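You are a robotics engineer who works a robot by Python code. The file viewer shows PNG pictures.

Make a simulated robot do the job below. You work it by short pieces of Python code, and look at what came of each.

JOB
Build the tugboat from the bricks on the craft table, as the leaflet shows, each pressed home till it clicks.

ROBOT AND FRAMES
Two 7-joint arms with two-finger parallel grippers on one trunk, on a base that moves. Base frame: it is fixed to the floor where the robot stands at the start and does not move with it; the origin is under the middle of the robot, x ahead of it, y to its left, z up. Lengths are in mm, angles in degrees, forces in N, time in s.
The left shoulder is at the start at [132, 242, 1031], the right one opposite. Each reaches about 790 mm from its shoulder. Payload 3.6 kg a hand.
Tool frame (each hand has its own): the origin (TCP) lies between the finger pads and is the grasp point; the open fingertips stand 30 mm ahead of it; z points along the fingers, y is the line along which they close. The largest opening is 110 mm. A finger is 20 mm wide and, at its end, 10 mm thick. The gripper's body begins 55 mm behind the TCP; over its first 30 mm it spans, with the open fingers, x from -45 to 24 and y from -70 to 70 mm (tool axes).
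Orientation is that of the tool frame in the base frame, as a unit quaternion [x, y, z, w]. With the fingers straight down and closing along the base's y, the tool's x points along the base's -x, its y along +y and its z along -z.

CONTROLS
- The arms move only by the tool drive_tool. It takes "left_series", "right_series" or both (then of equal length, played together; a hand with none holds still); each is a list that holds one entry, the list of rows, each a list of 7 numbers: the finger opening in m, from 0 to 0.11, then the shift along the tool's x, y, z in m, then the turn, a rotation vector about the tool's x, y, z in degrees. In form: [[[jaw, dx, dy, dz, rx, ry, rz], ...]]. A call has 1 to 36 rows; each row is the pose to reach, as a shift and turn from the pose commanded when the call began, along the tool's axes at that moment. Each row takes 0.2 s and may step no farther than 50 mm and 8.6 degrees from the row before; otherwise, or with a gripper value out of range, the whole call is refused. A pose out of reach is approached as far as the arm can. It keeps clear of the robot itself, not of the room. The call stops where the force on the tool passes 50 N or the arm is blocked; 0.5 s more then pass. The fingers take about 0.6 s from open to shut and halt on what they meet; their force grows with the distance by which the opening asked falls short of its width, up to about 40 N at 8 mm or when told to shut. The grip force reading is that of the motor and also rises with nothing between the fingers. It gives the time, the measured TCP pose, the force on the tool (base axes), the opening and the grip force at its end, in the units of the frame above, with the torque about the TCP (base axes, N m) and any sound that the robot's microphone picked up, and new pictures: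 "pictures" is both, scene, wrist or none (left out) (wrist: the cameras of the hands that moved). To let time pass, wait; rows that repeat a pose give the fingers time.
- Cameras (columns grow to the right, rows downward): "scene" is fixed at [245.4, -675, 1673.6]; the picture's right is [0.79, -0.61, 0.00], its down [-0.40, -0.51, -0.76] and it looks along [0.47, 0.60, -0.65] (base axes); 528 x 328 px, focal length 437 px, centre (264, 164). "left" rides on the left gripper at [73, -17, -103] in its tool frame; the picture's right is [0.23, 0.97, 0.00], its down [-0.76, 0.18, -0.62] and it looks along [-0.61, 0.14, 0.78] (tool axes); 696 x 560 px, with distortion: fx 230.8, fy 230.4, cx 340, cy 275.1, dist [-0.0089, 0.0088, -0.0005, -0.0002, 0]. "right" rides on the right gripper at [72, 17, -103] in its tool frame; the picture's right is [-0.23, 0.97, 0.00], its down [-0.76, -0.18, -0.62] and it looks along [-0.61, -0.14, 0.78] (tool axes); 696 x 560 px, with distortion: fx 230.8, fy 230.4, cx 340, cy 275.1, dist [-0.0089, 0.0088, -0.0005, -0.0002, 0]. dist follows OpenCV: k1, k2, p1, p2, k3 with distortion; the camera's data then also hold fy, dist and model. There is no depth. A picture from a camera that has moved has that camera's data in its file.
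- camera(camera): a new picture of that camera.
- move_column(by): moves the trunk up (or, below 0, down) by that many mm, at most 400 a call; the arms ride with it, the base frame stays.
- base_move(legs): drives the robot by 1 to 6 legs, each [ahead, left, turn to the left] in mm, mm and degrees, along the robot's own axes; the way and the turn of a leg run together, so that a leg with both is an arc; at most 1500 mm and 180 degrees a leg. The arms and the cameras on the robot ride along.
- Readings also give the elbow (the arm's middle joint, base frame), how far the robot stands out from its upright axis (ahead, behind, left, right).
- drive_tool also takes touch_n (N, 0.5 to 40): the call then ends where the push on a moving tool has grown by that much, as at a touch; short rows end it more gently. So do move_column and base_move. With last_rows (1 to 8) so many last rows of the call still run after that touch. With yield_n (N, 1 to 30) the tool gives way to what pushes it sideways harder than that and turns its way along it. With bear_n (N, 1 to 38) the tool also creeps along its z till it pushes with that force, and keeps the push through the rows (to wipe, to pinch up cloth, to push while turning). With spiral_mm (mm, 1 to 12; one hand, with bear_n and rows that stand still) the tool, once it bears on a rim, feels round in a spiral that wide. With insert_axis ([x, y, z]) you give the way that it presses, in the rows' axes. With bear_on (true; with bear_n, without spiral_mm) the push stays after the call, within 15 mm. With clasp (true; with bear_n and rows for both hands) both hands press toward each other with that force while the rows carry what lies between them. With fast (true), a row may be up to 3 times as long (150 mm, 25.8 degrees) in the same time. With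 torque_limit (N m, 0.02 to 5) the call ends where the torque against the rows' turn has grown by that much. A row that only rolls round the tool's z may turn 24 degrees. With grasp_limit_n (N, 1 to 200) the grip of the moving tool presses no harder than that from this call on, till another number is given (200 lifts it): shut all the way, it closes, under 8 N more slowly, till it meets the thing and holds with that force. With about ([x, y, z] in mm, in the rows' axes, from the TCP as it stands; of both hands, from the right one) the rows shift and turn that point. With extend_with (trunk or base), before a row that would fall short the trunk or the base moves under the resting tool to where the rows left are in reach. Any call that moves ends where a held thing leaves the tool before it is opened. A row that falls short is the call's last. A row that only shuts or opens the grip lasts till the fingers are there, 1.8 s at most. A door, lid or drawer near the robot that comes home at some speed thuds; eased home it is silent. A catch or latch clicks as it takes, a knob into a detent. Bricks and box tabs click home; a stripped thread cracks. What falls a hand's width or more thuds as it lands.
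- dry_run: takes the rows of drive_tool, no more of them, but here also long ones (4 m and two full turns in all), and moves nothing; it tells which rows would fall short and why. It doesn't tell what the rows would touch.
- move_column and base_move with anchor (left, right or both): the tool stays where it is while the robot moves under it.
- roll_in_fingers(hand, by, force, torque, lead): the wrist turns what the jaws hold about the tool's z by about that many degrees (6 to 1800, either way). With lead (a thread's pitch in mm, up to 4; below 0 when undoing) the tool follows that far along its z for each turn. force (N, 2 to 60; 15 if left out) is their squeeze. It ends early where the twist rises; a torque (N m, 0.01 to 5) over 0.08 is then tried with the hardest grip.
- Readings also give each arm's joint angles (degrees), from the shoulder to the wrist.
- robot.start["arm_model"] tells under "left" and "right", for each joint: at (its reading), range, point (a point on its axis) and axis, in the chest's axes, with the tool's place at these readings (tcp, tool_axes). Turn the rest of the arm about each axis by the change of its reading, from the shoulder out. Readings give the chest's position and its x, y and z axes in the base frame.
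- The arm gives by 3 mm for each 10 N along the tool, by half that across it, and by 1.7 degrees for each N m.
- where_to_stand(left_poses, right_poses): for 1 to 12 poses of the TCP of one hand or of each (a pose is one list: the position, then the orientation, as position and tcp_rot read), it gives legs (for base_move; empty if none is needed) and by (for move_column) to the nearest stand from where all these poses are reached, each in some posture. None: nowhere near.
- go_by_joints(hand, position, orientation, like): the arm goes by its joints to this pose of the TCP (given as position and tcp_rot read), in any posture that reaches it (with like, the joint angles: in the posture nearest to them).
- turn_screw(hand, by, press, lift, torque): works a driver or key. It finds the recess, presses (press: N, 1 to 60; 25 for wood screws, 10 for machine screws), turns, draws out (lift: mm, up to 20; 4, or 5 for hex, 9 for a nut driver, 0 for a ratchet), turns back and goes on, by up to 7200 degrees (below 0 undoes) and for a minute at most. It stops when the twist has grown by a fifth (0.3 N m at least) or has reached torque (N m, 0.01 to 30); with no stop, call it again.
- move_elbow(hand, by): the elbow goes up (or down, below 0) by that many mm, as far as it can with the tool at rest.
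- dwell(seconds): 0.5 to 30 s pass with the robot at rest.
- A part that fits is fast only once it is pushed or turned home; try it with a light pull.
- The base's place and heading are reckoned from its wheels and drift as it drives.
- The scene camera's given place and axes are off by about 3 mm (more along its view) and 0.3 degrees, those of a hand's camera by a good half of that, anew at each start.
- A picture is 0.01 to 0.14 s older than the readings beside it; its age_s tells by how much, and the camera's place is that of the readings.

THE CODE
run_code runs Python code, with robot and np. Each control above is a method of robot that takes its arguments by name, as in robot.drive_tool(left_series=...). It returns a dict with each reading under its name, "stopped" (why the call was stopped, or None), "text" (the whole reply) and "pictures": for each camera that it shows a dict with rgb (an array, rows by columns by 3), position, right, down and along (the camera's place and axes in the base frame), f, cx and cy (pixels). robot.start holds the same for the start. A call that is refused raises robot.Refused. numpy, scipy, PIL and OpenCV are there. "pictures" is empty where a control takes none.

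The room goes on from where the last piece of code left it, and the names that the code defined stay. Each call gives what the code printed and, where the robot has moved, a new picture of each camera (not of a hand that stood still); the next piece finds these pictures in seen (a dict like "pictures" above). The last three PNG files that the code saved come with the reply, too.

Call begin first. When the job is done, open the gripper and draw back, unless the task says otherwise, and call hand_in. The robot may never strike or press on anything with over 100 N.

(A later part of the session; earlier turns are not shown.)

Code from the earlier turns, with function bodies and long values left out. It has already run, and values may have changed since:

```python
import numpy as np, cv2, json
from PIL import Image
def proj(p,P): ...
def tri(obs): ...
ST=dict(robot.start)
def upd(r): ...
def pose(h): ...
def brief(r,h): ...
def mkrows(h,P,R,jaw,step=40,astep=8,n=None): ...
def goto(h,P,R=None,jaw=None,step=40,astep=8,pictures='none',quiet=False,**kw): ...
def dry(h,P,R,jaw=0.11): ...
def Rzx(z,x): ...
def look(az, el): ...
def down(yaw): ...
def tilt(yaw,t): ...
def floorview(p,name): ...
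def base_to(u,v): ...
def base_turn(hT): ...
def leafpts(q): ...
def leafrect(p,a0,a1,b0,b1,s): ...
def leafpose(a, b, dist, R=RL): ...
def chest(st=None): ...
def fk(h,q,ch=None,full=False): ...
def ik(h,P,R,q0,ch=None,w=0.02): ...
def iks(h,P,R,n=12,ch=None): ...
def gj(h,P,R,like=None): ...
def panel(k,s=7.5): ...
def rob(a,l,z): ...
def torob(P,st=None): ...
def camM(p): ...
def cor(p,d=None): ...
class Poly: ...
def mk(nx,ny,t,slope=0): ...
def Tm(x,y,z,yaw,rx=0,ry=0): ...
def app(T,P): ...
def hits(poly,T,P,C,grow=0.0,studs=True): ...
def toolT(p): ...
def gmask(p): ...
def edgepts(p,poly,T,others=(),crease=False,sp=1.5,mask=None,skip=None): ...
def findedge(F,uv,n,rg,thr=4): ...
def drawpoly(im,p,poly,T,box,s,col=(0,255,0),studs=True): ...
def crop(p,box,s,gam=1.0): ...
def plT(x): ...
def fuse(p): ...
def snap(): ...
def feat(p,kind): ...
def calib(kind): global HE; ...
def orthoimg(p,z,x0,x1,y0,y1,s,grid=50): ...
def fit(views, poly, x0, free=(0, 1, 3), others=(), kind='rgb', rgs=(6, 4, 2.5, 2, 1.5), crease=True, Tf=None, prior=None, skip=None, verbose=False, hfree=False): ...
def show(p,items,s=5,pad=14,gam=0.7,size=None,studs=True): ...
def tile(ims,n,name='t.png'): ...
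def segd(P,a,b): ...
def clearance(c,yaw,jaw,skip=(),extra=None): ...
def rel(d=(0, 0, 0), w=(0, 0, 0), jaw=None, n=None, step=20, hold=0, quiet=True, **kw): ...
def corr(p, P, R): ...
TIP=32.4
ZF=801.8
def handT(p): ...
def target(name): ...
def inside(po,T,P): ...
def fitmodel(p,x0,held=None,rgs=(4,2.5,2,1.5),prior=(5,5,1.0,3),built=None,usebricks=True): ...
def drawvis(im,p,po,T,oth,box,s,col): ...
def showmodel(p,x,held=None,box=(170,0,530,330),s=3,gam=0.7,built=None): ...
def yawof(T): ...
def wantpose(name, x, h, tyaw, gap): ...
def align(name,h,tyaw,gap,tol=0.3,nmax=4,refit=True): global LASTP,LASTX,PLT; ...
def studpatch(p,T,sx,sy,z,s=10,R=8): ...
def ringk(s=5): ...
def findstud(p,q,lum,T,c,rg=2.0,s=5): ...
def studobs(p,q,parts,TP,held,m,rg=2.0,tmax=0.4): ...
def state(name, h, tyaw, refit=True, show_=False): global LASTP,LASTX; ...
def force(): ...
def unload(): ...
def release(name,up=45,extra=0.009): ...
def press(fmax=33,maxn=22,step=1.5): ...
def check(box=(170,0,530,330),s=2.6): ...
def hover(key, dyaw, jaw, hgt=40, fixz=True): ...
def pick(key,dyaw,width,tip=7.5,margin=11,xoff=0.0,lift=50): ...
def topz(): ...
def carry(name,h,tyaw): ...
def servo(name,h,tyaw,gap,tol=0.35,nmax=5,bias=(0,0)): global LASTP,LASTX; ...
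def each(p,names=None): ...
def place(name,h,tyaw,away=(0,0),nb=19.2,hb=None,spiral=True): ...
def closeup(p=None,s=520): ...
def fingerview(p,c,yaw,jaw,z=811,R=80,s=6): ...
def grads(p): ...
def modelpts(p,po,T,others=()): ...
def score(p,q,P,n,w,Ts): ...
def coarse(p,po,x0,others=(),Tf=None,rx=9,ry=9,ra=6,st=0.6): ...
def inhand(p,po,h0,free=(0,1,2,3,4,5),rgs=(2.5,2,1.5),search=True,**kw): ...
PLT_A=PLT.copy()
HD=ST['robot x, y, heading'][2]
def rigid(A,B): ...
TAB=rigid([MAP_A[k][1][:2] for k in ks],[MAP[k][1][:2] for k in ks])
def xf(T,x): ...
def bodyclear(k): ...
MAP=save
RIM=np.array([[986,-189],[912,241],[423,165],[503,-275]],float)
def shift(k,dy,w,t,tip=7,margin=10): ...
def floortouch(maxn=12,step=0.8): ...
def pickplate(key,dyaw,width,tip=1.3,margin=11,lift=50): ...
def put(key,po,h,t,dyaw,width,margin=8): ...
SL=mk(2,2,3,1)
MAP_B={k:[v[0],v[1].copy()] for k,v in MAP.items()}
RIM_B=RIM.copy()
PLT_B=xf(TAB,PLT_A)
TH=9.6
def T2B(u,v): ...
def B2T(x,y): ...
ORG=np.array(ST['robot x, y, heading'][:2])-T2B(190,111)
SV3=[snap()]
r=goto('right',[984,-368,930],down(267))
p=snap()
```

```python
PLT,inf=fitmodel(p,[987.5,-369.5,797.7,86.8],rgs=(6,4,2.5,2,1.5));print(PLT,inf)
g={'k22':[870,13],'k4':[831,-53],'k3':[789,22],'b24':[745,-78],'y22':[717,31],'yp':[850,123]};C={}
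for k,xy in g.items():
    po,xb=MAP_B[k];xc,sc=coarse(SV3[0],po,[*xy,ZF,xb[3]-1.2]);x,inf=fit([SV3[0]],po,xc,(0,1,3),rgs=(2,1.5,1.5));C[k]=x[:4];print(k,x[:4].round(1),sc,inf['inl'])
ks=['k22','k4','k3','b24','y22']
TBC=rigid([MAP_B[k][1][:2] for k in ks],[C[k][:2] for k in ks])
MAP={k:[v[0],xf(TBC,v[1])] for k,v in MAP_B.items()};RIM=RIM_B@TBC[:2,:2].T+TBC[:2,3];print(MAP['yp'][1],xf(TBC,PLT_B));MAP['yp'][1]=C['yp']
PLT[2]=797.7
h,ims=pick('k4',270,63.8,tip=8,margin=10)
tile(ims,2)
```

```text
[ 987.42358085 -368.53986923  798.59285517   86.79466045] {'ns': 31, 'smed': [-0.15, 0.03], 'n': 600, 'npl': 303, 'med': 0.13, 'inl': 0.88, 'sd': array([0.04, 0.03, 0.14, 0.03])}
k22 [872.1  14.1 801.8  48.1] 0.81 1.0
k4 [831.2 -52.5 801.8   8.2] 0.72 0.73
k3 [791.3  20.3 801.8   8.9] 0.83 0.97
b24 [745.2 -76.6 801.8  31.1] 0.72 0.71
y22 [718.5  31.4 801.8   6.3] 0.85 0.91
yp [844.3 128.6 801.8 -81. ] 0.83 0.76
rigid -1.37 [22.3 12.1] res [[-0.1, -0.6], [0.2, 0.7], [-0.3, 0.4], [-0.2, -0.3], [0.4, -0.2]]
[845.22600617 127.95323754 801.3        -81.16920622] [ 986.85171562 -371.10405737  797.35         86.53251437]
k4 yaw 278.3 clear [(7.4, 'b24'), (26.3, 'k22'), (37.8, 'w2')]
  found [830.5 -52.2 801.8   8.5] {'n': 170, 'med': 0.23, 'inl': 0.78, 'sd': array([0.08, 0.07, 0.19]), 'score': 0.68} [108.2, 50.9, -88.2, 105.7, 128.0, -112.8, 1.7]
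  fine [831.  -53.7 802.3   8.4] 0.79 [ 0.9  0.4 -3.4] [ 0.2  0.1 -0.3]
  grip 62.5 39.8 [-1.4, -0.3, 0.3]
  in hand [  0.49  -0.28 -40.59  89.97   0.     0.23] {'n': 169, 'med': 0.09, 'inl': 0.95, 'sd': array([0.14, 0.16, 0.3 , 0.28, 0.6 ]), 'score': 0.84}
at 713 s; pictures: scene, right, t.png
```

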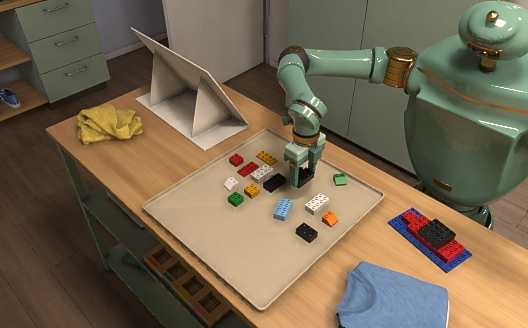

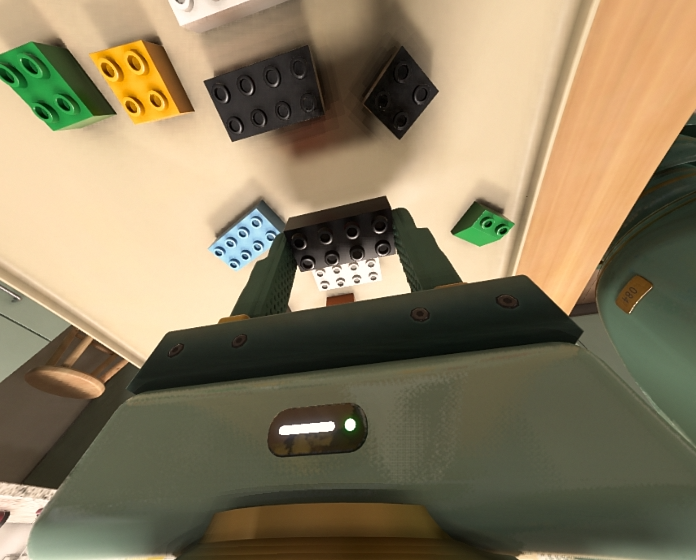

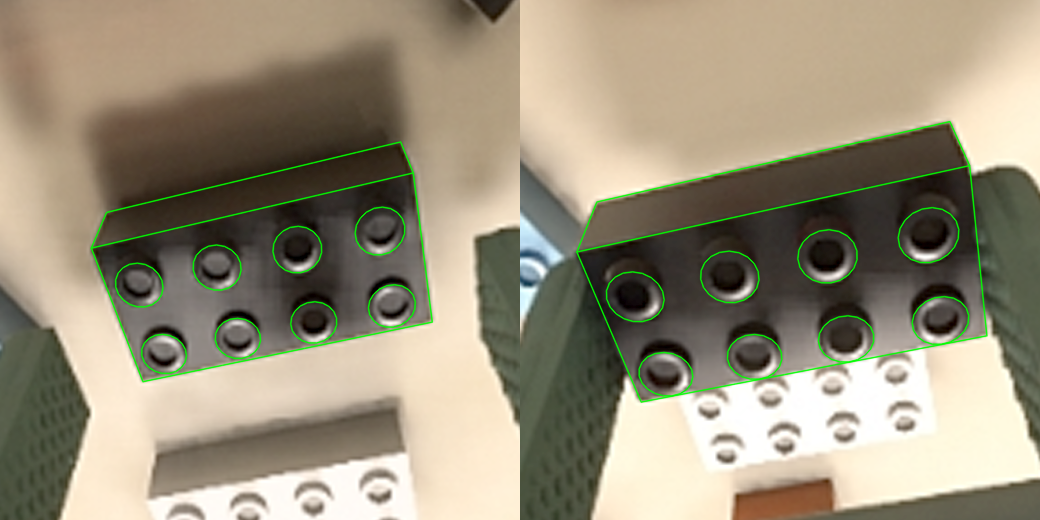

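```python
HB=np.array([-0.7,0,1.1,0,0,0])
name='k24c';tyaw=180
ok,e=place(name,h,tyaw,away=(-1,0))
if ok: press(fmax=22)
tile([closeup(s=800)],1)
```

```text
over seat [120.2, -14.1, -93.8, 77.8, 136.6, -104.2, 45.1]
  plate [ 987.5 -368.   797.6   86.9] 561 24 0.92 [0.03 0.05 0.11] err [ -1.67  -3.27 -17.08] w [-0.21 -0.05  0.01]
  plate [ 987.9 -368.6  798.2   86.8] 601 18 0.91 [0.02 0.05 0.09] err [-0.16  0.12  0.38] w [ 0.03  0.07 -0.03]
  plate [ 987.9 -368.6  798.2   86.8] 602 18 0.92 [0.02 0.05 0.09] err [ -0.04   0.29 -20.89] w [ 0.04  0.07 -0.01]
  plate [ 987.9 -368.4  797.2   86.8] 608 18 0.95 [0.02 0.04 0.07] err [ 0.24 -0.98  0.14] w [ 0.04  0.12 -0.09]
  plate [ 987.3 -367.5  797.4   86.9] 612 17 0.95 [0.02 0.04 0.07] err [-0.17 -0.06 -0.25] w [ 0.01 -0.03 -0.08]
  plate [ 987.3 -367.5  797.4   86.9] 620 16 0.95 [0.02 0.04 0.07] err [-0.02  1.5  -0.94] w [ 0.01 -0.02 -0.07]
  plate [ 988.  -368.7  797.6   86.7] 603 16 0.96 [0.02 0.04 0.07] err [-0.19  0.79 -0.11] w [ 0.06  0.07 -0.1 ]
  plate [ 987.3 -368.3  797.5   86.7] 604 17 0.95 [0.02 0.04 0.07] err [-0.15  0.47  0.25] w [ 0.06  0.08 -0.09]
  plate [ 987.5 -367.4  798.3   86.9] 610 15 0.93 [0.02 0.04 0.07] err [ 0.56 -0.04 -0.23] w [ 0.07  0.11 -0.  ]
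  plate [ 987.  -367.3  798.3   86.9] 607 17 0.95 [0.02 0.04 0.07] err [0.16 0.89 0.42] w [ 0.07  0.08 -0.03]
   SOUND [('heard', 'click')]
  press 866.7:-0 866.2:3 866.8:5 866.7:9 866.6:11 866.4:16 866.3:18 864.3:21 862.7:19 F [0.68, 2.0, 19.38] T [0.04, -0.13, 0.02] CLICK
  off seat [ 0.19  0.89 -0.18] yaw -0.02 tilt [ 0.3 -0.3] | hand [ -0.76  -1.31 -39.11  89.86  -0.25   0.36] (155, 0.63) | plate [ 986.8 -367.7  797.5   86.8] 0.87 14 | F [0.69, 1.97, 19.35]
  press 862.7:21 862.7:26 F [-2.1, -0.73, 25.96] T [0.13, -0.09, 0.0] no click
at 734 s; pictures: scene, right, t.png
```

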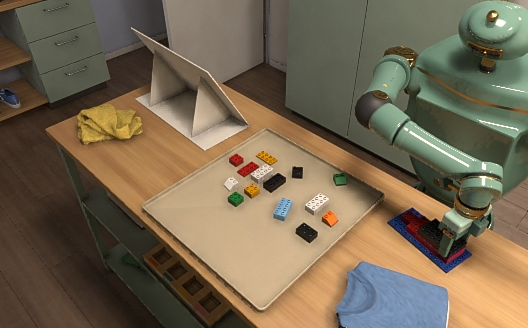

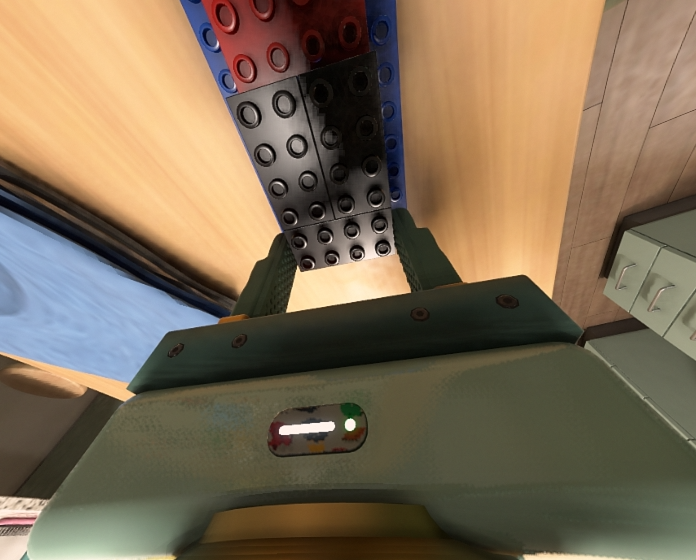

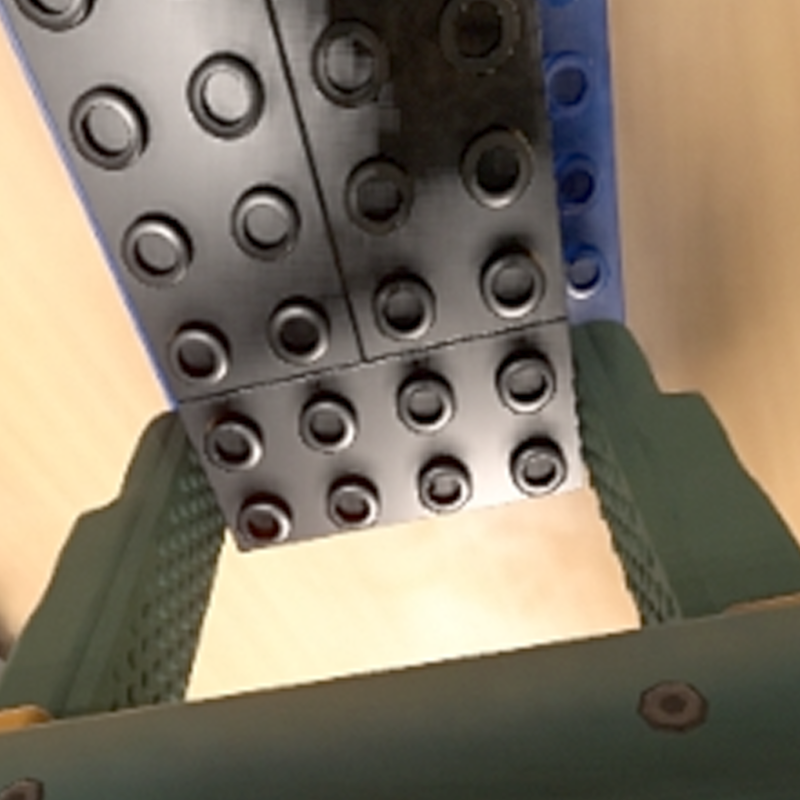

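```python
release(name)
def up(z=None):
    z=z or max(topz(),ZF+24)+TIP+25
    p0=pose('right')[0]
    if p0[2]<z: goto('right',[p0[0],p0[1],z],quiet=True)
up()
h,ims=pick('k3',270,63.8,tip=8,margin=10)
assert abs(h[0])<2.0
name='k24d';tyaw=180
ok,e=place(name,h,tyaw,away=(1,0))
if ok: press(fmax=22)
ims.append(closeup());tile(ims,3)
```

```text
released, F before [-0.1  -1.24  1.21] w 73.5
k3 yaw 278.5 clear [(7.0, 'y22'), (11.5, 'k22'), (27.0, 'w1')]
  found [790.6  18.8 801.8   8.9] {'n': 195, 'med': 0.22, 'inl': 0.92, 'sd': array([0.07, 0.06, 0.18]), 'score': 0.78} [106.6, 56.4, -85.6, 95.7, 128.1, -114.7, -13.2]
  fine [790.4  18.4 802.2   8.9] 0.85 [ 0.8  0.2 -3.3] [-0.2  0.1 -0.1]
  grip 62.2 39.3 [-0.1, 0.8, -0.3]
  in hand [ -0.06  -0.33 -40.26  89.73   0.     0.19] {'n': 173, 'med': 0.07, 'inl': 0.99, 'sd': array([0.12, 0.17, 0.27, 0.27, 0.59]), 'score': 0.88}
  over seat [121.0, 3.4, -93.6, 101.8, 134.7, -101.9, 50.3]
  plate [ 987.2 -367.1  797.6   86.9] 321 19 0.94 [0.07 0.05 0.2 ] err [  0.68   2.83 -17.35] w [0.16 0.07 0.1 ]
  plate [ 985.9 -367.2  797.8   86.8] 316 16 0.93 [0.07 0.05 0.19] err [ 0.72 -0.27 -0.69] w [0.06 0.04 0.1 ]
  plate [ 985.9 -367.2  797.8   86.8] 315 16 0.94 [0.07 0.05 0.19] err [  0.69  -0.44 -21.94] w [0.06 0.03 0.09]
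  plate [ 986.6 -367.6  798.2   86.7] 330 12 0.88 [0.07 0.04 0.16] err [-1.03 -0.22  0.07] w [0.12 0.1  0.01]
  plate [ 986.7 -368.   797.8   86.8] 308 13 0.91 [0.07 0.04 0.16] err [0.07 0.27 0.28] w [0.15 0.11 0.01]
  plate [ 986.7 -368.   797.8   86.8] 308 13 0.9 [0.07 0.04 0.16] err [-0.03 -1.33 -0.41] w [0.15 0.11 0.02]
  plate [ 987.  -367.7  797.6   86.7] 334 14 0.92 [0.07 0.04 0.16] err [-0.38 -0.54  0.24] w [-0.68  0.03  0.03]
  plate [ 986.4 -367.3  798.    86.7] 319 14 0.87 [0.07 0.04 0.15] err [ 0.13 -0.22 -0.25] w [0.03 0.16 0.03]
   SOUND [('heard', 'click')]
  press 867.6:1 867.3:4 867.2:7 867.1:8 865.5:11 865.4:16 865.1:17 865.0:21 863.3:18 F [0.22, 3.31, 18.35] T [0.11, -0.02, 0.05] CLICK
  off seat [-0.89  0.06 -1.28] yaw -0.1 tilt [-0.2 -0.4] | hand [ -0.13  -0.36 -40.44  89.6    0.29   0.38] (149, 0.89) | plate [ 986.4 -366.4  797.7   86.6] 0.86 13 | F [0.0, 2.77, 18.72]
  press 863.3:22 F [-0.01, 2.86, 22.43] T [0.07, -0.02, 0.01] no click
at 768 s; pictures: scene, right, t.png
```

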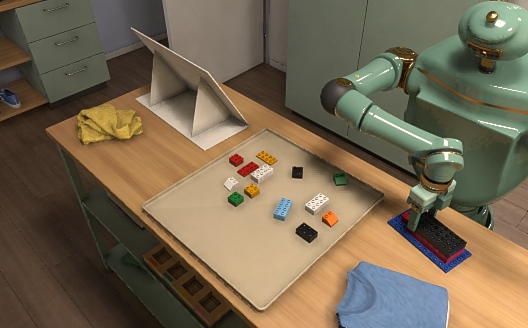

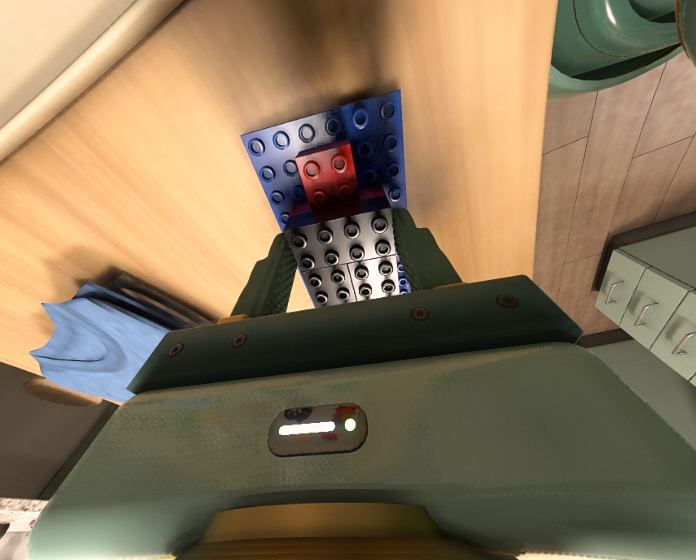

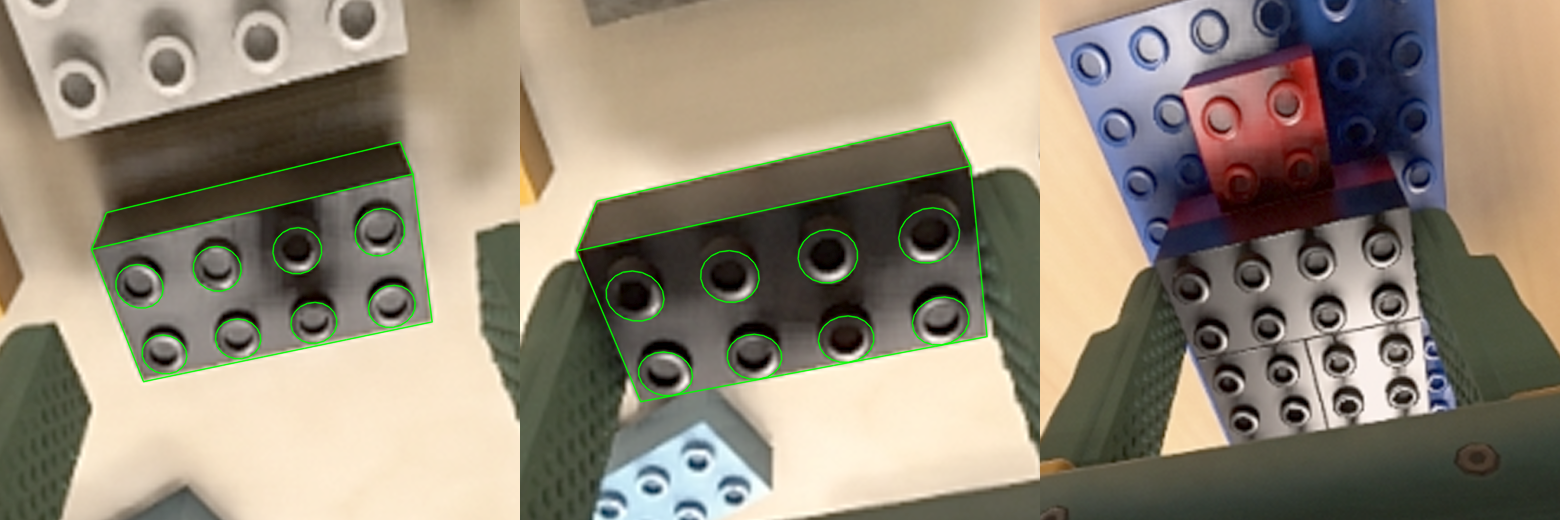

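```python
release(name);up()
h,ims=pick('k23',360,31.8,tip=8,margin=10,xoff=-7)
tile(ims,2)
```

```text
released, F before [-0.02 -0.09  0.75] w 72.5
k23 yaw 278.3 clear [(32.8, 'os'), (37.8, 'w2'), (55.3, 'rim')]
  found [ 743.2 -177.2  801.8  -81.4] {'n': 177, 'med': 0.14, 'inl': 0.94, 'sd': array([0.05, 0.09, 0.18]), 'score': 0.82} [107.2, 22.6, -86.3, 70.9, 126.2, -114.2, -4.6]
  fine [ 743.6 -176.9  801.6  -81.2] 0.9 [-1.1 -0.2 -3.2] [ 0.1 -0.2  0.1]
  grip 30.2 40.2 [0.6, -1.4, -1.0]
  in hand [ -6.85  -0.22 -40.63  -0.07   0.    -0.26] {'n': 140, 'med': 0.08, 'inl': 1.0, 'sd': array([0.11, 0.08, 0.25, 0.23, 0.23]), 'score': 0.91}
at 783 s; pictures: scene, right, t.png
```

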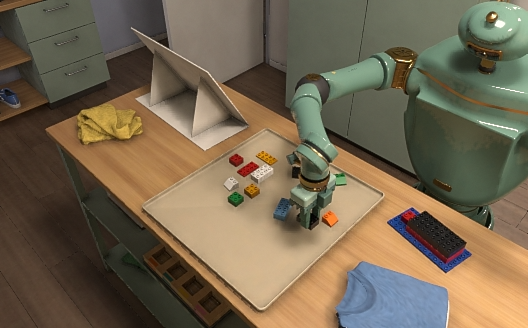

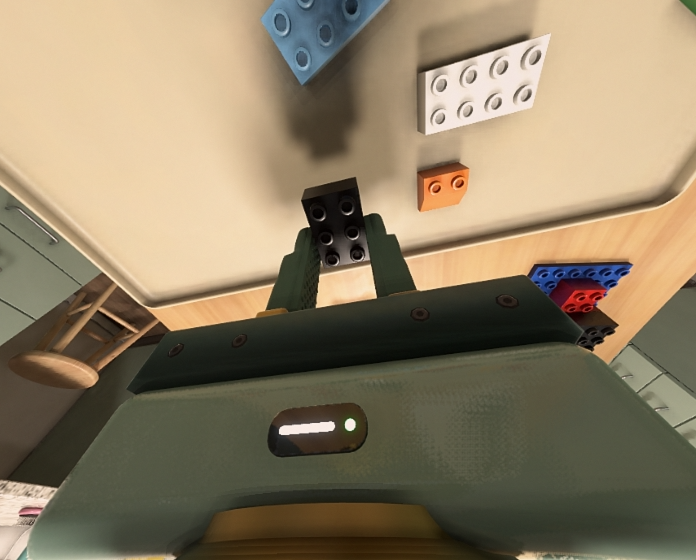

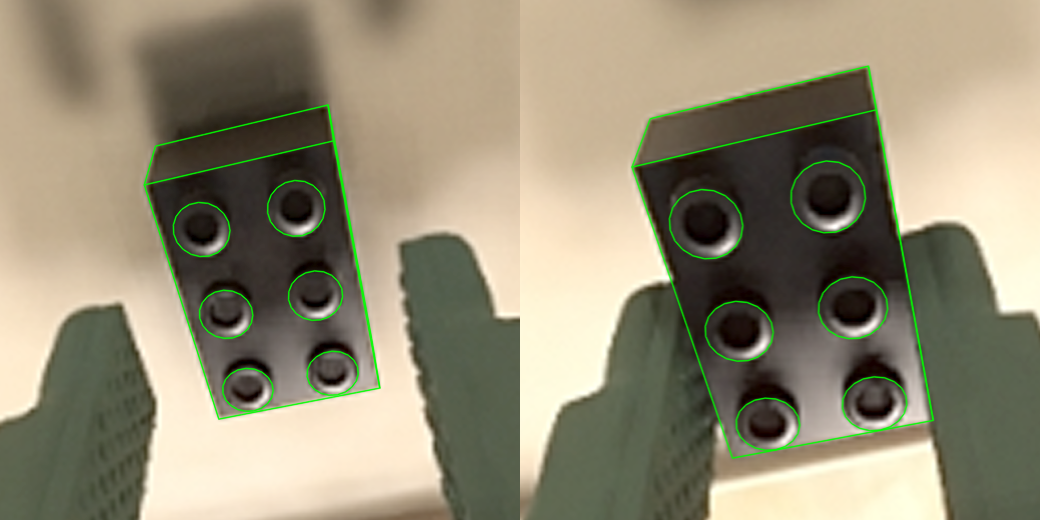

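```python
name='k23';tyaw=180
ok,e=place(name,h,tyaw,away=(1,0))
if ok: press(fmax=14)
tile([closeup(s=800)],1)
```

```text
over seat [121.2, 9.1, -93.4, 109.2, 134.3, -102.0, 52.0]
  plate [ 985.7 -367.   797.5   86.6] 135 7 0.91 [0.14 0.08 0.3 ] err [ -1.62   3.05 -18.23] w [-0.1 -0.1 -0.4]
  plate [ 986.4 -367.1  797.4   86.6] 112 4 0.99 [0.14 0.09 0.27] err [ 0.52  0.3  -0.23] w [-0.08 -0.11  0.12]
  plate [ 986.4 -367.1  797.3   86.6] 112 4 0.99 [0.14 0.09 0.27] err [  0.5    0.12 -21.46] w [-0.08 -0.11  0.12]
  plate [ 986.4 -367.1  797.2   86.7] 116 2 1.0 [0.14 0.09 0.24] err [ 0.19 -0.36  0.54] w [-0.11 -0.23  0.2 ]
  plate [ 986.4 -367.1  797.2   86.7] 116 2 1.0 [0.15 0.1  0.24] err [ 0.15 -1.94 -0.23] w [-0.1  -0.24  0.22]
  plate [ 986.2 -366.9  798.1   86.6] 119 3 1.0 [0.13 0.09 0.23] err [ 0.47 -0.4   0.16] w [-0.12 -0.14  0.19]
  plate [ 986.3 -366.6  797.6   86.7] 118 3 1.0 [0.13 0.08 0.23] err [ 0.2   0.24 -0.2 ] w [-0.15 -0.21  0.19]
   SOUND [('heard', 'click')]
  press 867.7:1 867.6:4 867.5:6 867.1:10 864.3:8 863.8:10 863.8:13 863.7:18 F [-0.87, 0.48, 18.17] T [0.12, -0.09, 0.0] CLICK
  off seat [-0.5  -0.07 -0.79] yaw -0.16 tilt [ 0.1 -0.1] | hand [ -6.91  -0.27 -40.85  -0.19  -0.     0.04] (119, 0.97) | plate [ 986.  -366.3  798.1   86.9] 1.0 2 | F [-0.77, 0.46, 18.73]
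  press 863.7:21 F [-1.0, 0.94, 21.05] T [0.17, -0.18, 0.04] no click
at 800 s; pictures: scene, right, t.png
```

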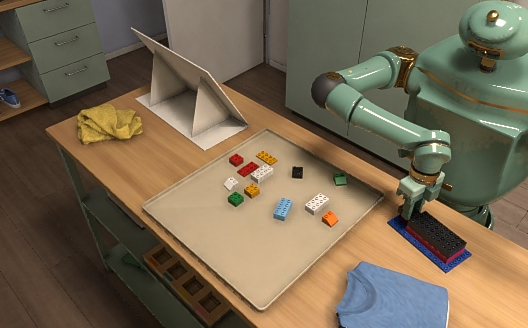

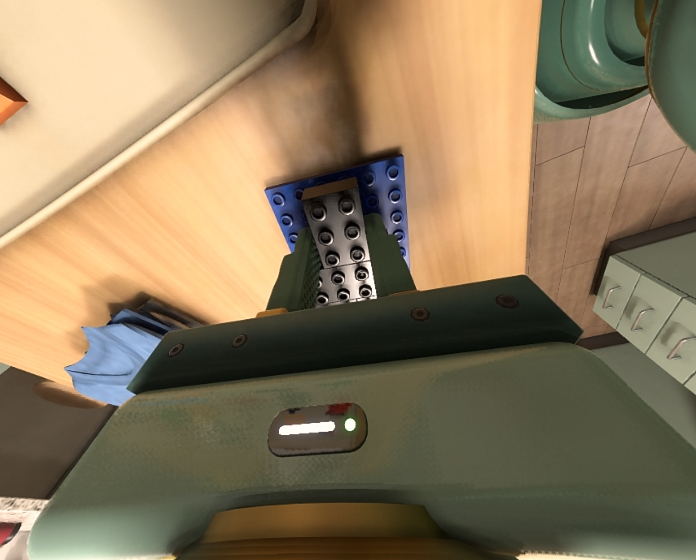

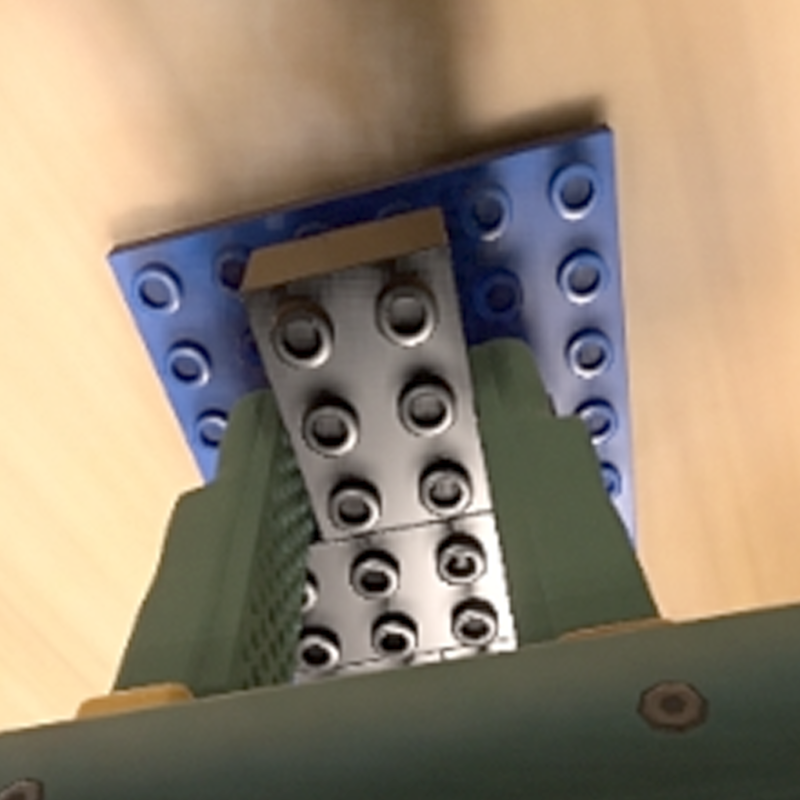

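```python
release(name);up()
r=goto('right',[PLT[0],PLT[1],935],quiet=True);im=check()
h,ims=pick('os',360,31.8,tip=8,margin=10,xoff=1.0)
tile(ims+[cv2.resize(im,(520,520))],3)
```

```text
released, F before [0.56 0.27 0.64] w 40.3
  model [ 985.72 -367.35  797.25   86.81] {'ns': 24, 'smed': [-0.27, -0.07], 'n': 540, 'npl': 187, 'med': 0.17, 'inl': 0.88, 'sd': array([0.05, 0.04, 0.17, 0.05])}
os yaw 278.6 clear [(32.0, 'w2'), (41.2, 'rim'), (88.6, 'b24')]
  found [ 822.7 -179.6  801.8  -81.5] {'n': 162, 'med': 0.14, 'inl': 0.9, 'sd': array([0.07, 0.07, 0.33]), 'score': 0.77} [107.8, 30.0, -87.4, 94.5, 128.3, -113.9, 11.6]
  fine [ 823.1 -178.9  801.8  -81.8] 0.98 [ 0.1  0.4 -1.4] [ 0.2 -0.2  0.1]
  grip 30.1 40.6 [-0.1, 0.0, -0.1]
  in hand [  1.11  -0.28 -39.46   0.24   0.    -0.88] {'n': 119, 'med': 0.21, 'inl': 0.78, 'sd': array([0.21, 0.13, 0.43, 0.32, 0.31]), 'score': 0.8}
at 815 s; pictures: scene, right, t.png
```

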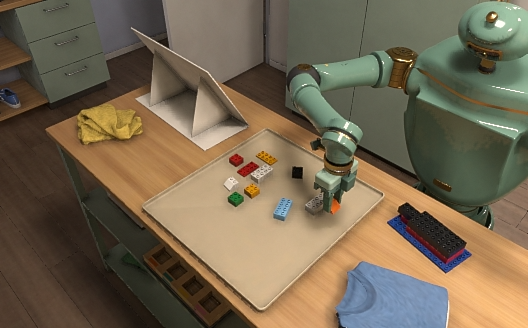

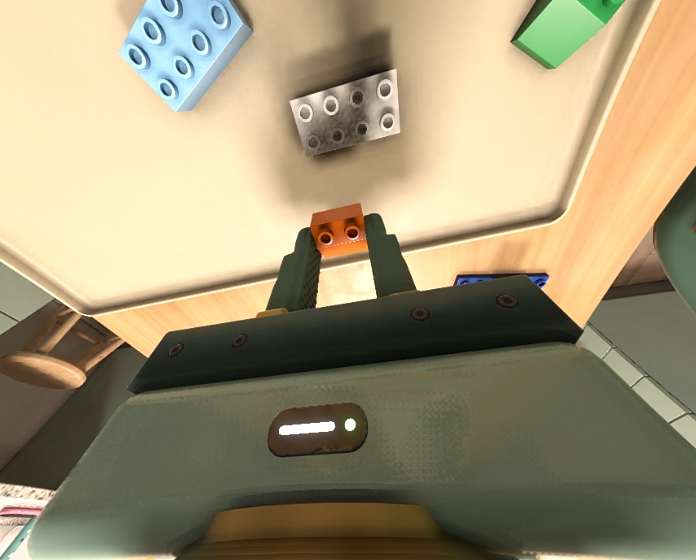

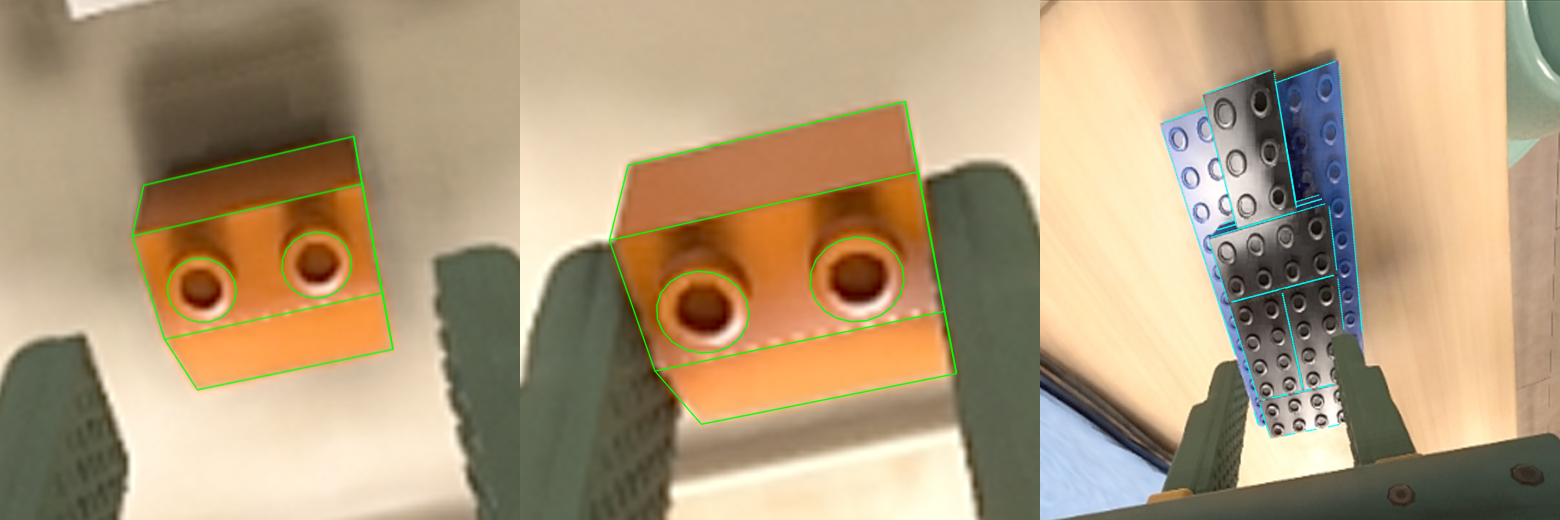

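```python
name='oslope';tyaw=180
ok,e=place(name,h,tyaw,hb=np.array([-0.3,0,0.4,0,0,0]))
if ok: press(fmax=12)
tile([closeup(s=800)],1)
```

```text
over seat [118.6, -13.4, -92.4, 77.8, 135.2, -105.6, 45.7]
  plate [ 985.8 -367.4  798.    86.8] 519 21 0.89 [0.02 0.07 0.11] err [  2.5   -0.78 -11.97] w [ 0.33 -0.17  0.05]
  plate [ 986.5 -368.   796.7   86.8] 535 18 0.9 [0.02 0.07 0.09] err [-0.73 -0.21 -0.25] w [0.04 0.2  0.06]
  plate [ 986.5 -368.   796.8   86.8] 535 19 0.88 [0.02 0.06 0.09] err [-0.69 -0.22 -8.89] w [0.04 0.2  0.06]
  plate [ 985.4 -367.7  797.3   86.8] 551 16 0.92 [0.02 0.08 0.08] err [0.05 0.69 0.82] w [-0.11  0.27  0.07]
  plate [ 985.9 -367.7  797.9   86.7] 552 19 0.92 [0.02 0.08 0.08] err [-0.08  0.19  0.4 ] w [-0.03 -0.45  0.05]
  plate [ 986.4 -367.1  797.5   86.7] 551 19 0.92 [0.02 0.07 0.08] err [ 0.1  -0.24  0.2 ] w [-0.17  0.09  0.08]
   SOUND [('heard', 'click')]
  press 886.4:3 886.3:6 886.3:9 886.3:13 886.2:16 882.7:9 882.4:12 F [0.76, 1.94, 12.03] T [0.05, -0.02, 0.06] CLICK
  off seat [-0.56 -0.07  0.22] yaw -0.12 tilt [ 0.6 -0. ] | hand [  1.1   -0.16 -39.84   0.05   0.01  -0.66] (120, 0.95) | plate [ 986.8 -367.3  797.3   86.9] 0.93 18 | F [0.64, 1.77, 12.01]
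  press 882.4:15 F [0.19, 1.73, 15.2] T [0.12, -0.05, 0.05] no click
at 829 s; pictures: scene, right, t.png
```

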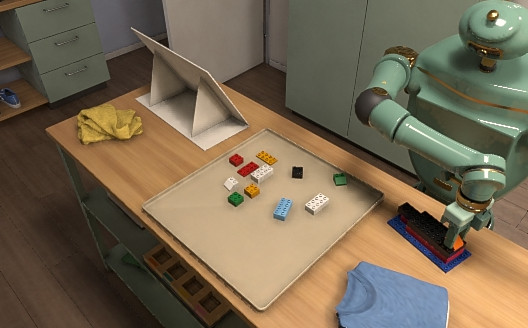

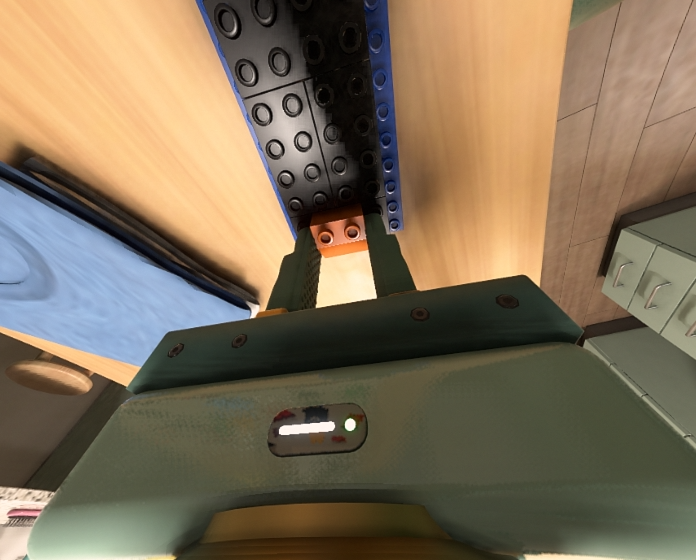

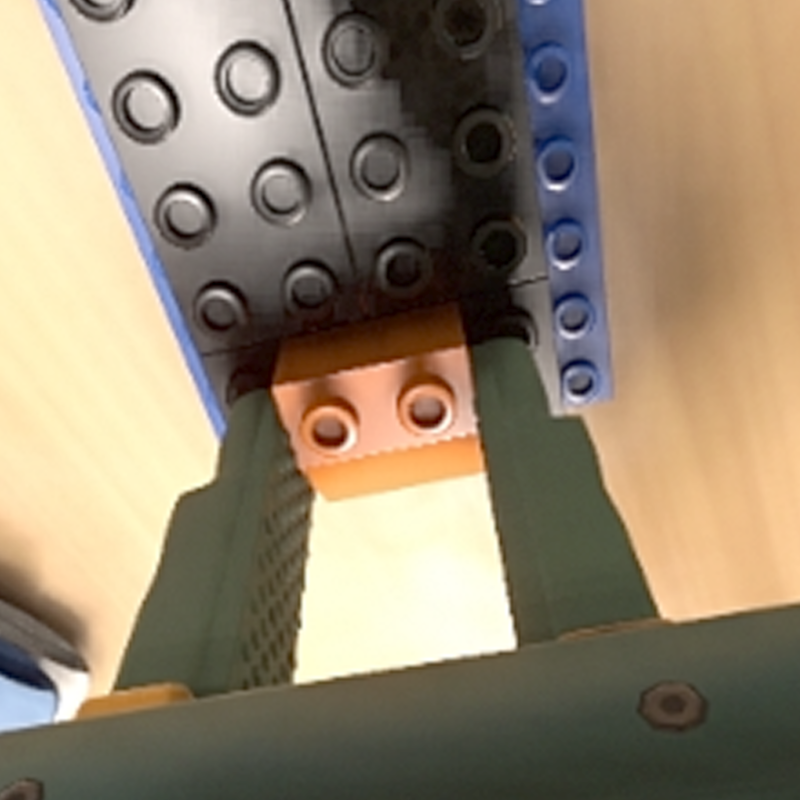

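```python
release(name);up()
h,ims=pickplate('yp',360,31.8,tip=1.3,margin=10)
tile(ims,2)
```

```text
released, F before [-0.68 -0.92  0.78] w 40.1
yp yaw 279.0 clear [(12.9, 'rp'), (20.4, 'w1'), (42.0, 'r6')]
  found [844.  127.5 801.8 -81.5] {'n': 201, 'med': 0.18, 'inl': 0.83, 'sd': array([0.05, 0.08, 0.15]), 'score': 0.68} [102.8, 75.4, -81.7, 104.1, 128.7, -115.9, -23.7]
  fine [843.2 127.6 801.8 -80.7] 0.83 [-0.1  0.8 -5.4] [-0.   0.1  0.6]
  floor at 833.8 3.84 plate seen [ -0.41  -0.02 -32.88  -0.25]
  raised [842.5, 126.6, 836.6] [-0.03, 0.02, -0.22]
  grip 30.6 40.3 [-0.2, 0.4, -0.3]
  in hand [ -0.32  -0.34 -33.93  -0.54   0.    -0.31] {'n': 124, 'med': 0.07, 'inl': 0.95, 'sd': array([0.14, 0.09, 0.33, 0.16, 0.39]), 'score': 0.81}
at 852 s; pictures: scene, right, t.png
```

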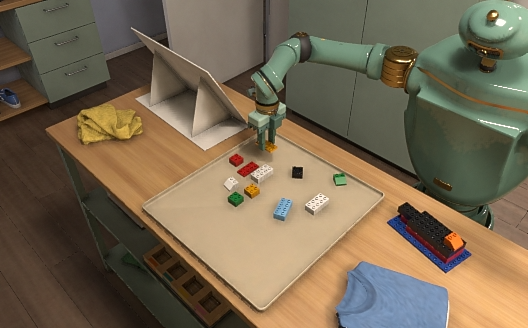

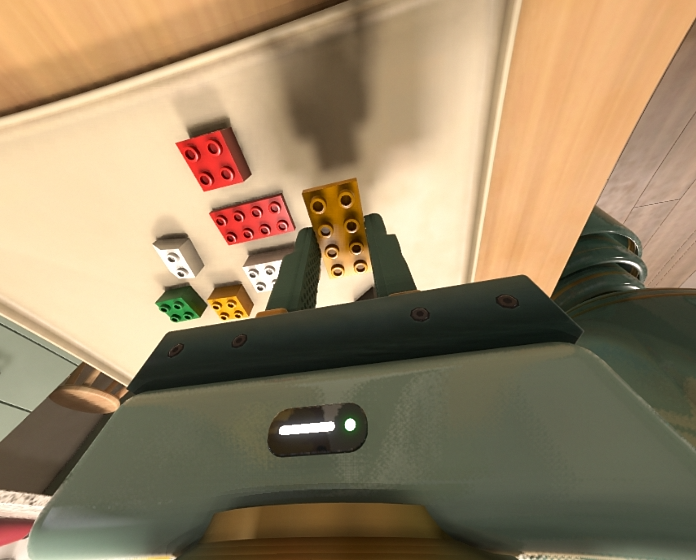

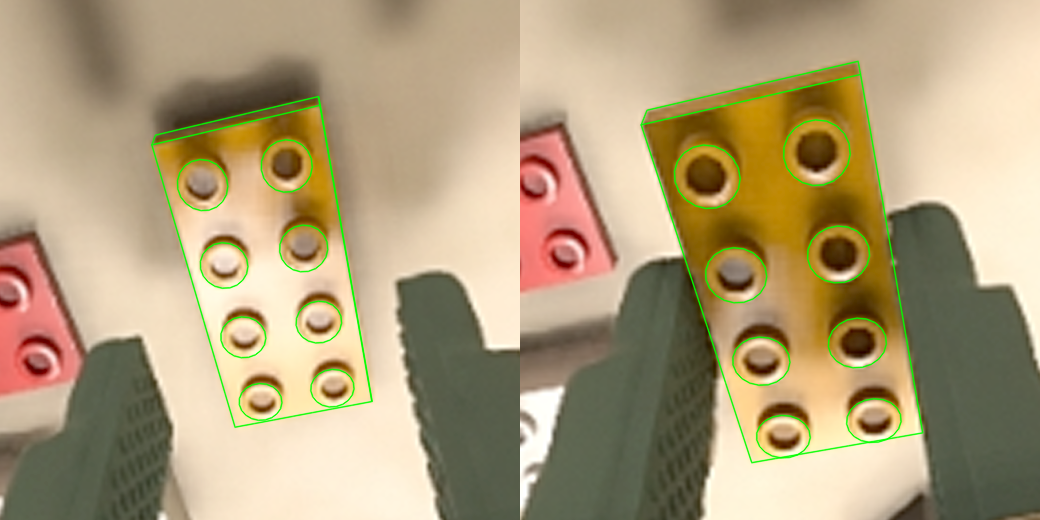

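```python
name='yplate';tyaw=180
r=goto('right',[880,0,920],quiet=True)
ok,e=place(name,h,tyaw,hb=np.array([-0.5,0,0.6,0,0,0]),spiral=False)
tile([closeup(s=800)],1)
```

```text
over seat [121.1, 9.9, -91.1, 109.0, 136.2, -104.4, 52.7]
  plate [ 985.7 -366.1  798.    86.7] 203 5 0.91 [0.12 0.09 0.31] err [ -1.52  -0.65 -33.56] w [ 0.44 -0.11  0.02]
  plate [ 985.6 -366.7  797.2   86.7] 167 5 1.0 [0.14 0.08 0.26] err [-0.05 -0.03  0.53] w [-0.33 -0.03  0.02]
  plate [ 985.6 -366.7  797.2   86.7] 167 5 1.0 [0.14 0.08 0.26] err [-0.07 -0.03 -8.18] w [-0.33 -0.02  0.01]
  plate [ 985.4 -367.   797.9   86.8] 144 4 0.98 [0.14 0.08 0.25] err [ 0.1  -0.08 -0.12] w [ 0.11 -0.32  0.07]
   SOUND [('heard', 'click')]
  press 880.7:-0 879.4:2 879.2:7 879.1:9 879.0:11 880.2:16 880.1:19 876.4:19 876.4:21 876.4:23 F [0.84, 2.64, 23.28] T [0.16, -0.07, 0.05] CLICK
  off seat [-0.38  0.03  0.09] yaw -0.07 tilt [ 0.5 -0.5] | hand [ -0.41  -0.22 -33.34  -0.34  -0.05  -0.27] (124, 0.94) | plate [ 984.8 -367.2  797.8   86.7] 1.0 4 | F [0.35, 3.02, 23.62]
at 868 s; pictures: scene, right, t.png
```

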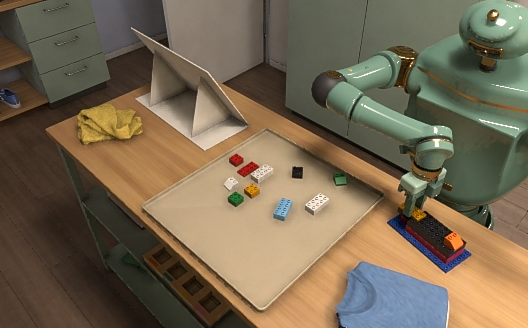

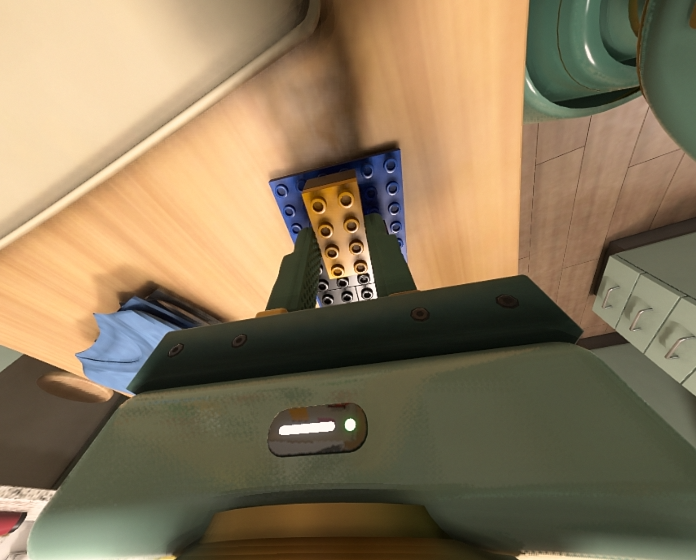

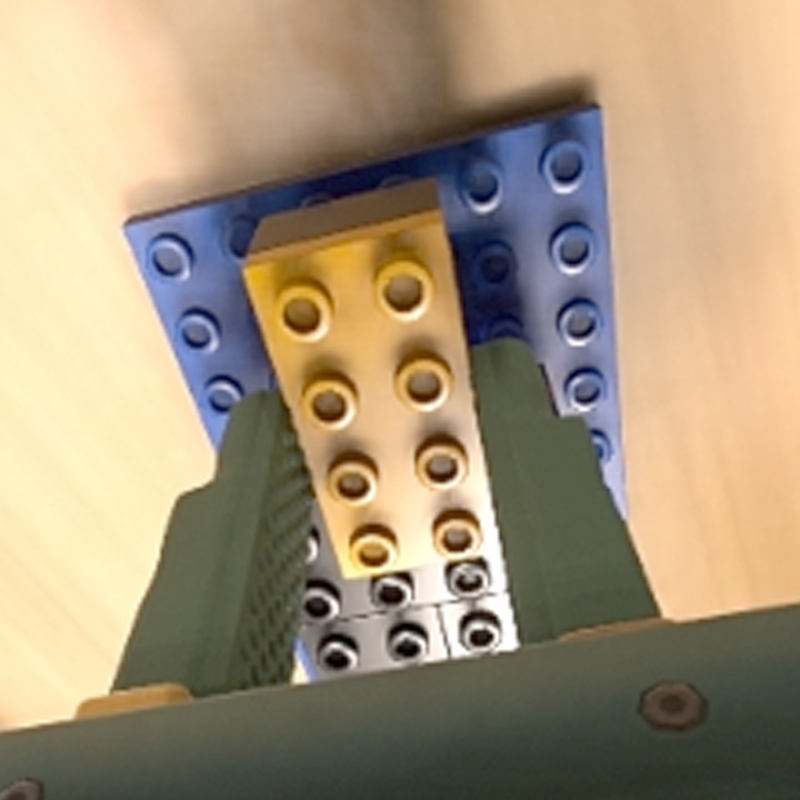

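```python
release(name);up()
h,ims=pick('w2',270,63.8,tip=8,margin=10)
tile(ims,2)
```

```text
released, F before [ 0.36 -0.43  1.05] w 40.8
w2 yaw 278.2 clear [(34.9, 'b24'), (53.3, 'gs'), (90.7, 'k22')]
  found [ 830.8 -118.1  801.8    8.5] {'n': 206, 'med': 0.09, 'inl': 0.97, 'sd': array([0.07, 0.04, 0.13]), 'score': 0.69} [106.6, 40.4, -86.1, 101.7, 128.5, -114.8, 9.5]
  fine [ 831.7 -117.6  801.7    8.5] 0.95 [-0.2 -0.7 -2.4] [ 0.1 -0.  -0.4]
  grip 62.6 39.8 [0.0, -0.8, -0.4]
  in hand [ -0.16  -0.31 -40.14  90.07   0.     0.25] {'n': 174, 'med': 0.09, 'inl': 0.99, 'sd': array([0.14, 0.15, 0.33, 0.28, 0.62]), 'score': 0.63}
at 884 s; pictures: scene, right, t.png
```

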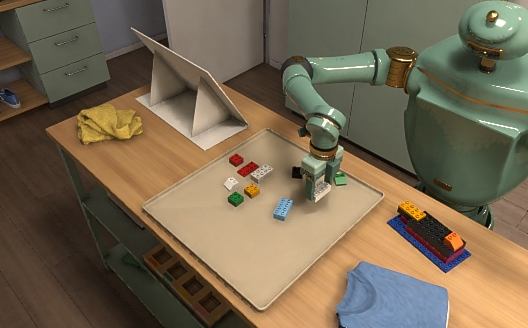

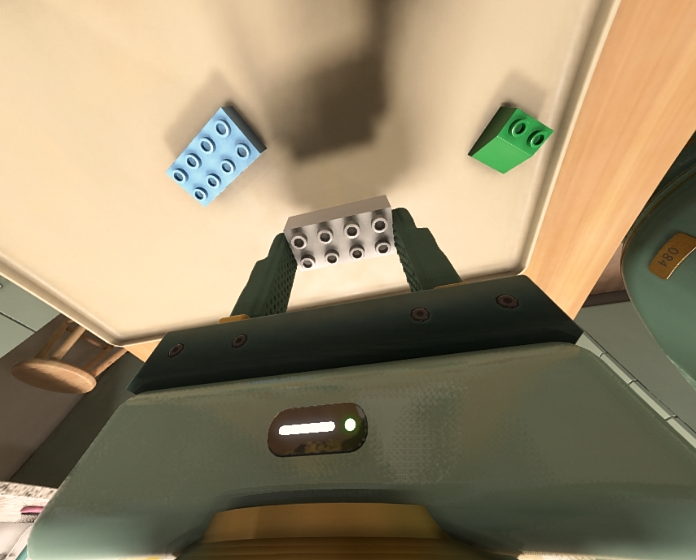

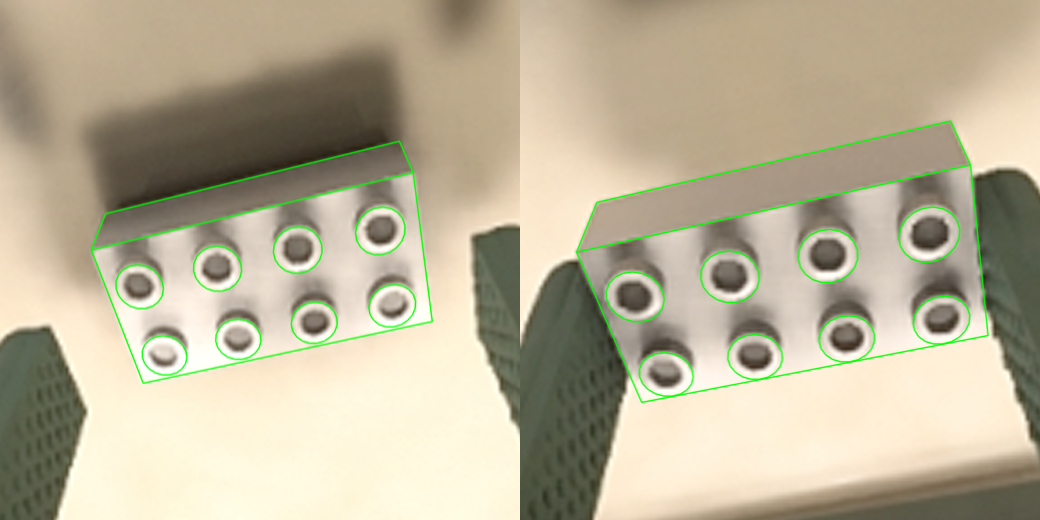

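```python
HB=np.array([-0.6,0,0.8,0,0,0])
name='w24b';tyaw=180
ok,e=place(name,h,tyaw,away=(-1,0),nb=7)
if ok: press(fmax=22)
tile([closeup(s=800)],1)
```

```text
over seat [121.4, 0.8, -91.3, 98.1, 137.5, -105.6, 51.2]
  plate [ 985.2 -366.4  798.2   86.8] 624 16 0.94 [0.06 0.05 0.18] err [ -2.57  -2.31 -28.28] w [-0.2  -0.12 -0.37]
  plate [ 985.1 -367.3  797.4   86.8] 691 17 0.92 [0.05 0.04 0.14] err [0.08 0.21 0.27] w [ 0.04 -0.28  0.15]
  plate [ 985.1 -367.3  797.4   86.8] 690 18 0.92 [0.05 0.04 0.15] err [ 0.15  0.41 -8.81] w [ 0.05 -0.29  0.16]
  plate [ 986.3 -366.   797.    86.9] 561 17 0.9 [0.05 0.04 0.14] err [ 0.5  -0.18  0.06] w [0.26 0.19 0.2 ]
  plate [ 986.4 -366.   797.    86.9] 560 18 0.91 [0.05 0.04 0.14] err [ 0.52  1.44 -0.66] w [0.27 0.18 0.19]
  plate [ 985.9 -367.2  796.9   86.7] 528 17 0.89 [0.05 0.04 0.15] err [ 0.38  0.1  -0.56] w [-0.14 -0.02 -0.19]
  plate [ 984.8 -367.6  797.7   86.8] 665 16 0.91 [0.05 0.04 0.14] err [-0.51  0.09 -0.09] w [-0.06  0.05 -0.18]
  plate [ 985.5 -366.4  797.7   86.8] 664 16 0.91 [0.05 0.04 0.14] err [-0.08 -0.16 -0.05] w [-0.09  0.16  0.32]
   SOUND [('heard', 'click')]
  press 885.9:0 885.7:4 885.5:6 885.4:9 886.1:11 885.9:16 885.8:18 885.7:20 882.5:18 F [-1.31, 0.54, 18.34] T [0.05, 0.02, 0.02] CLICK
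  off seat [-0.54 -0.05 -0.24] yaw -0.11 tilt [-0.1 -0.5] | hand [ -0.34  -0.21 -40.01  89.96   0.15   0.5 ] (165, 0.88) | plate [ 985.3 -366.4  797.4   86.4] 0.91 18 | F [-1.59, 0.4, 18.84]
  press 882.5:23 F [-0.51, 2.68, 22.61] T [0.04, -0.01, 0.02] no click
at 902 s; pictures: scene, right, t.png
```

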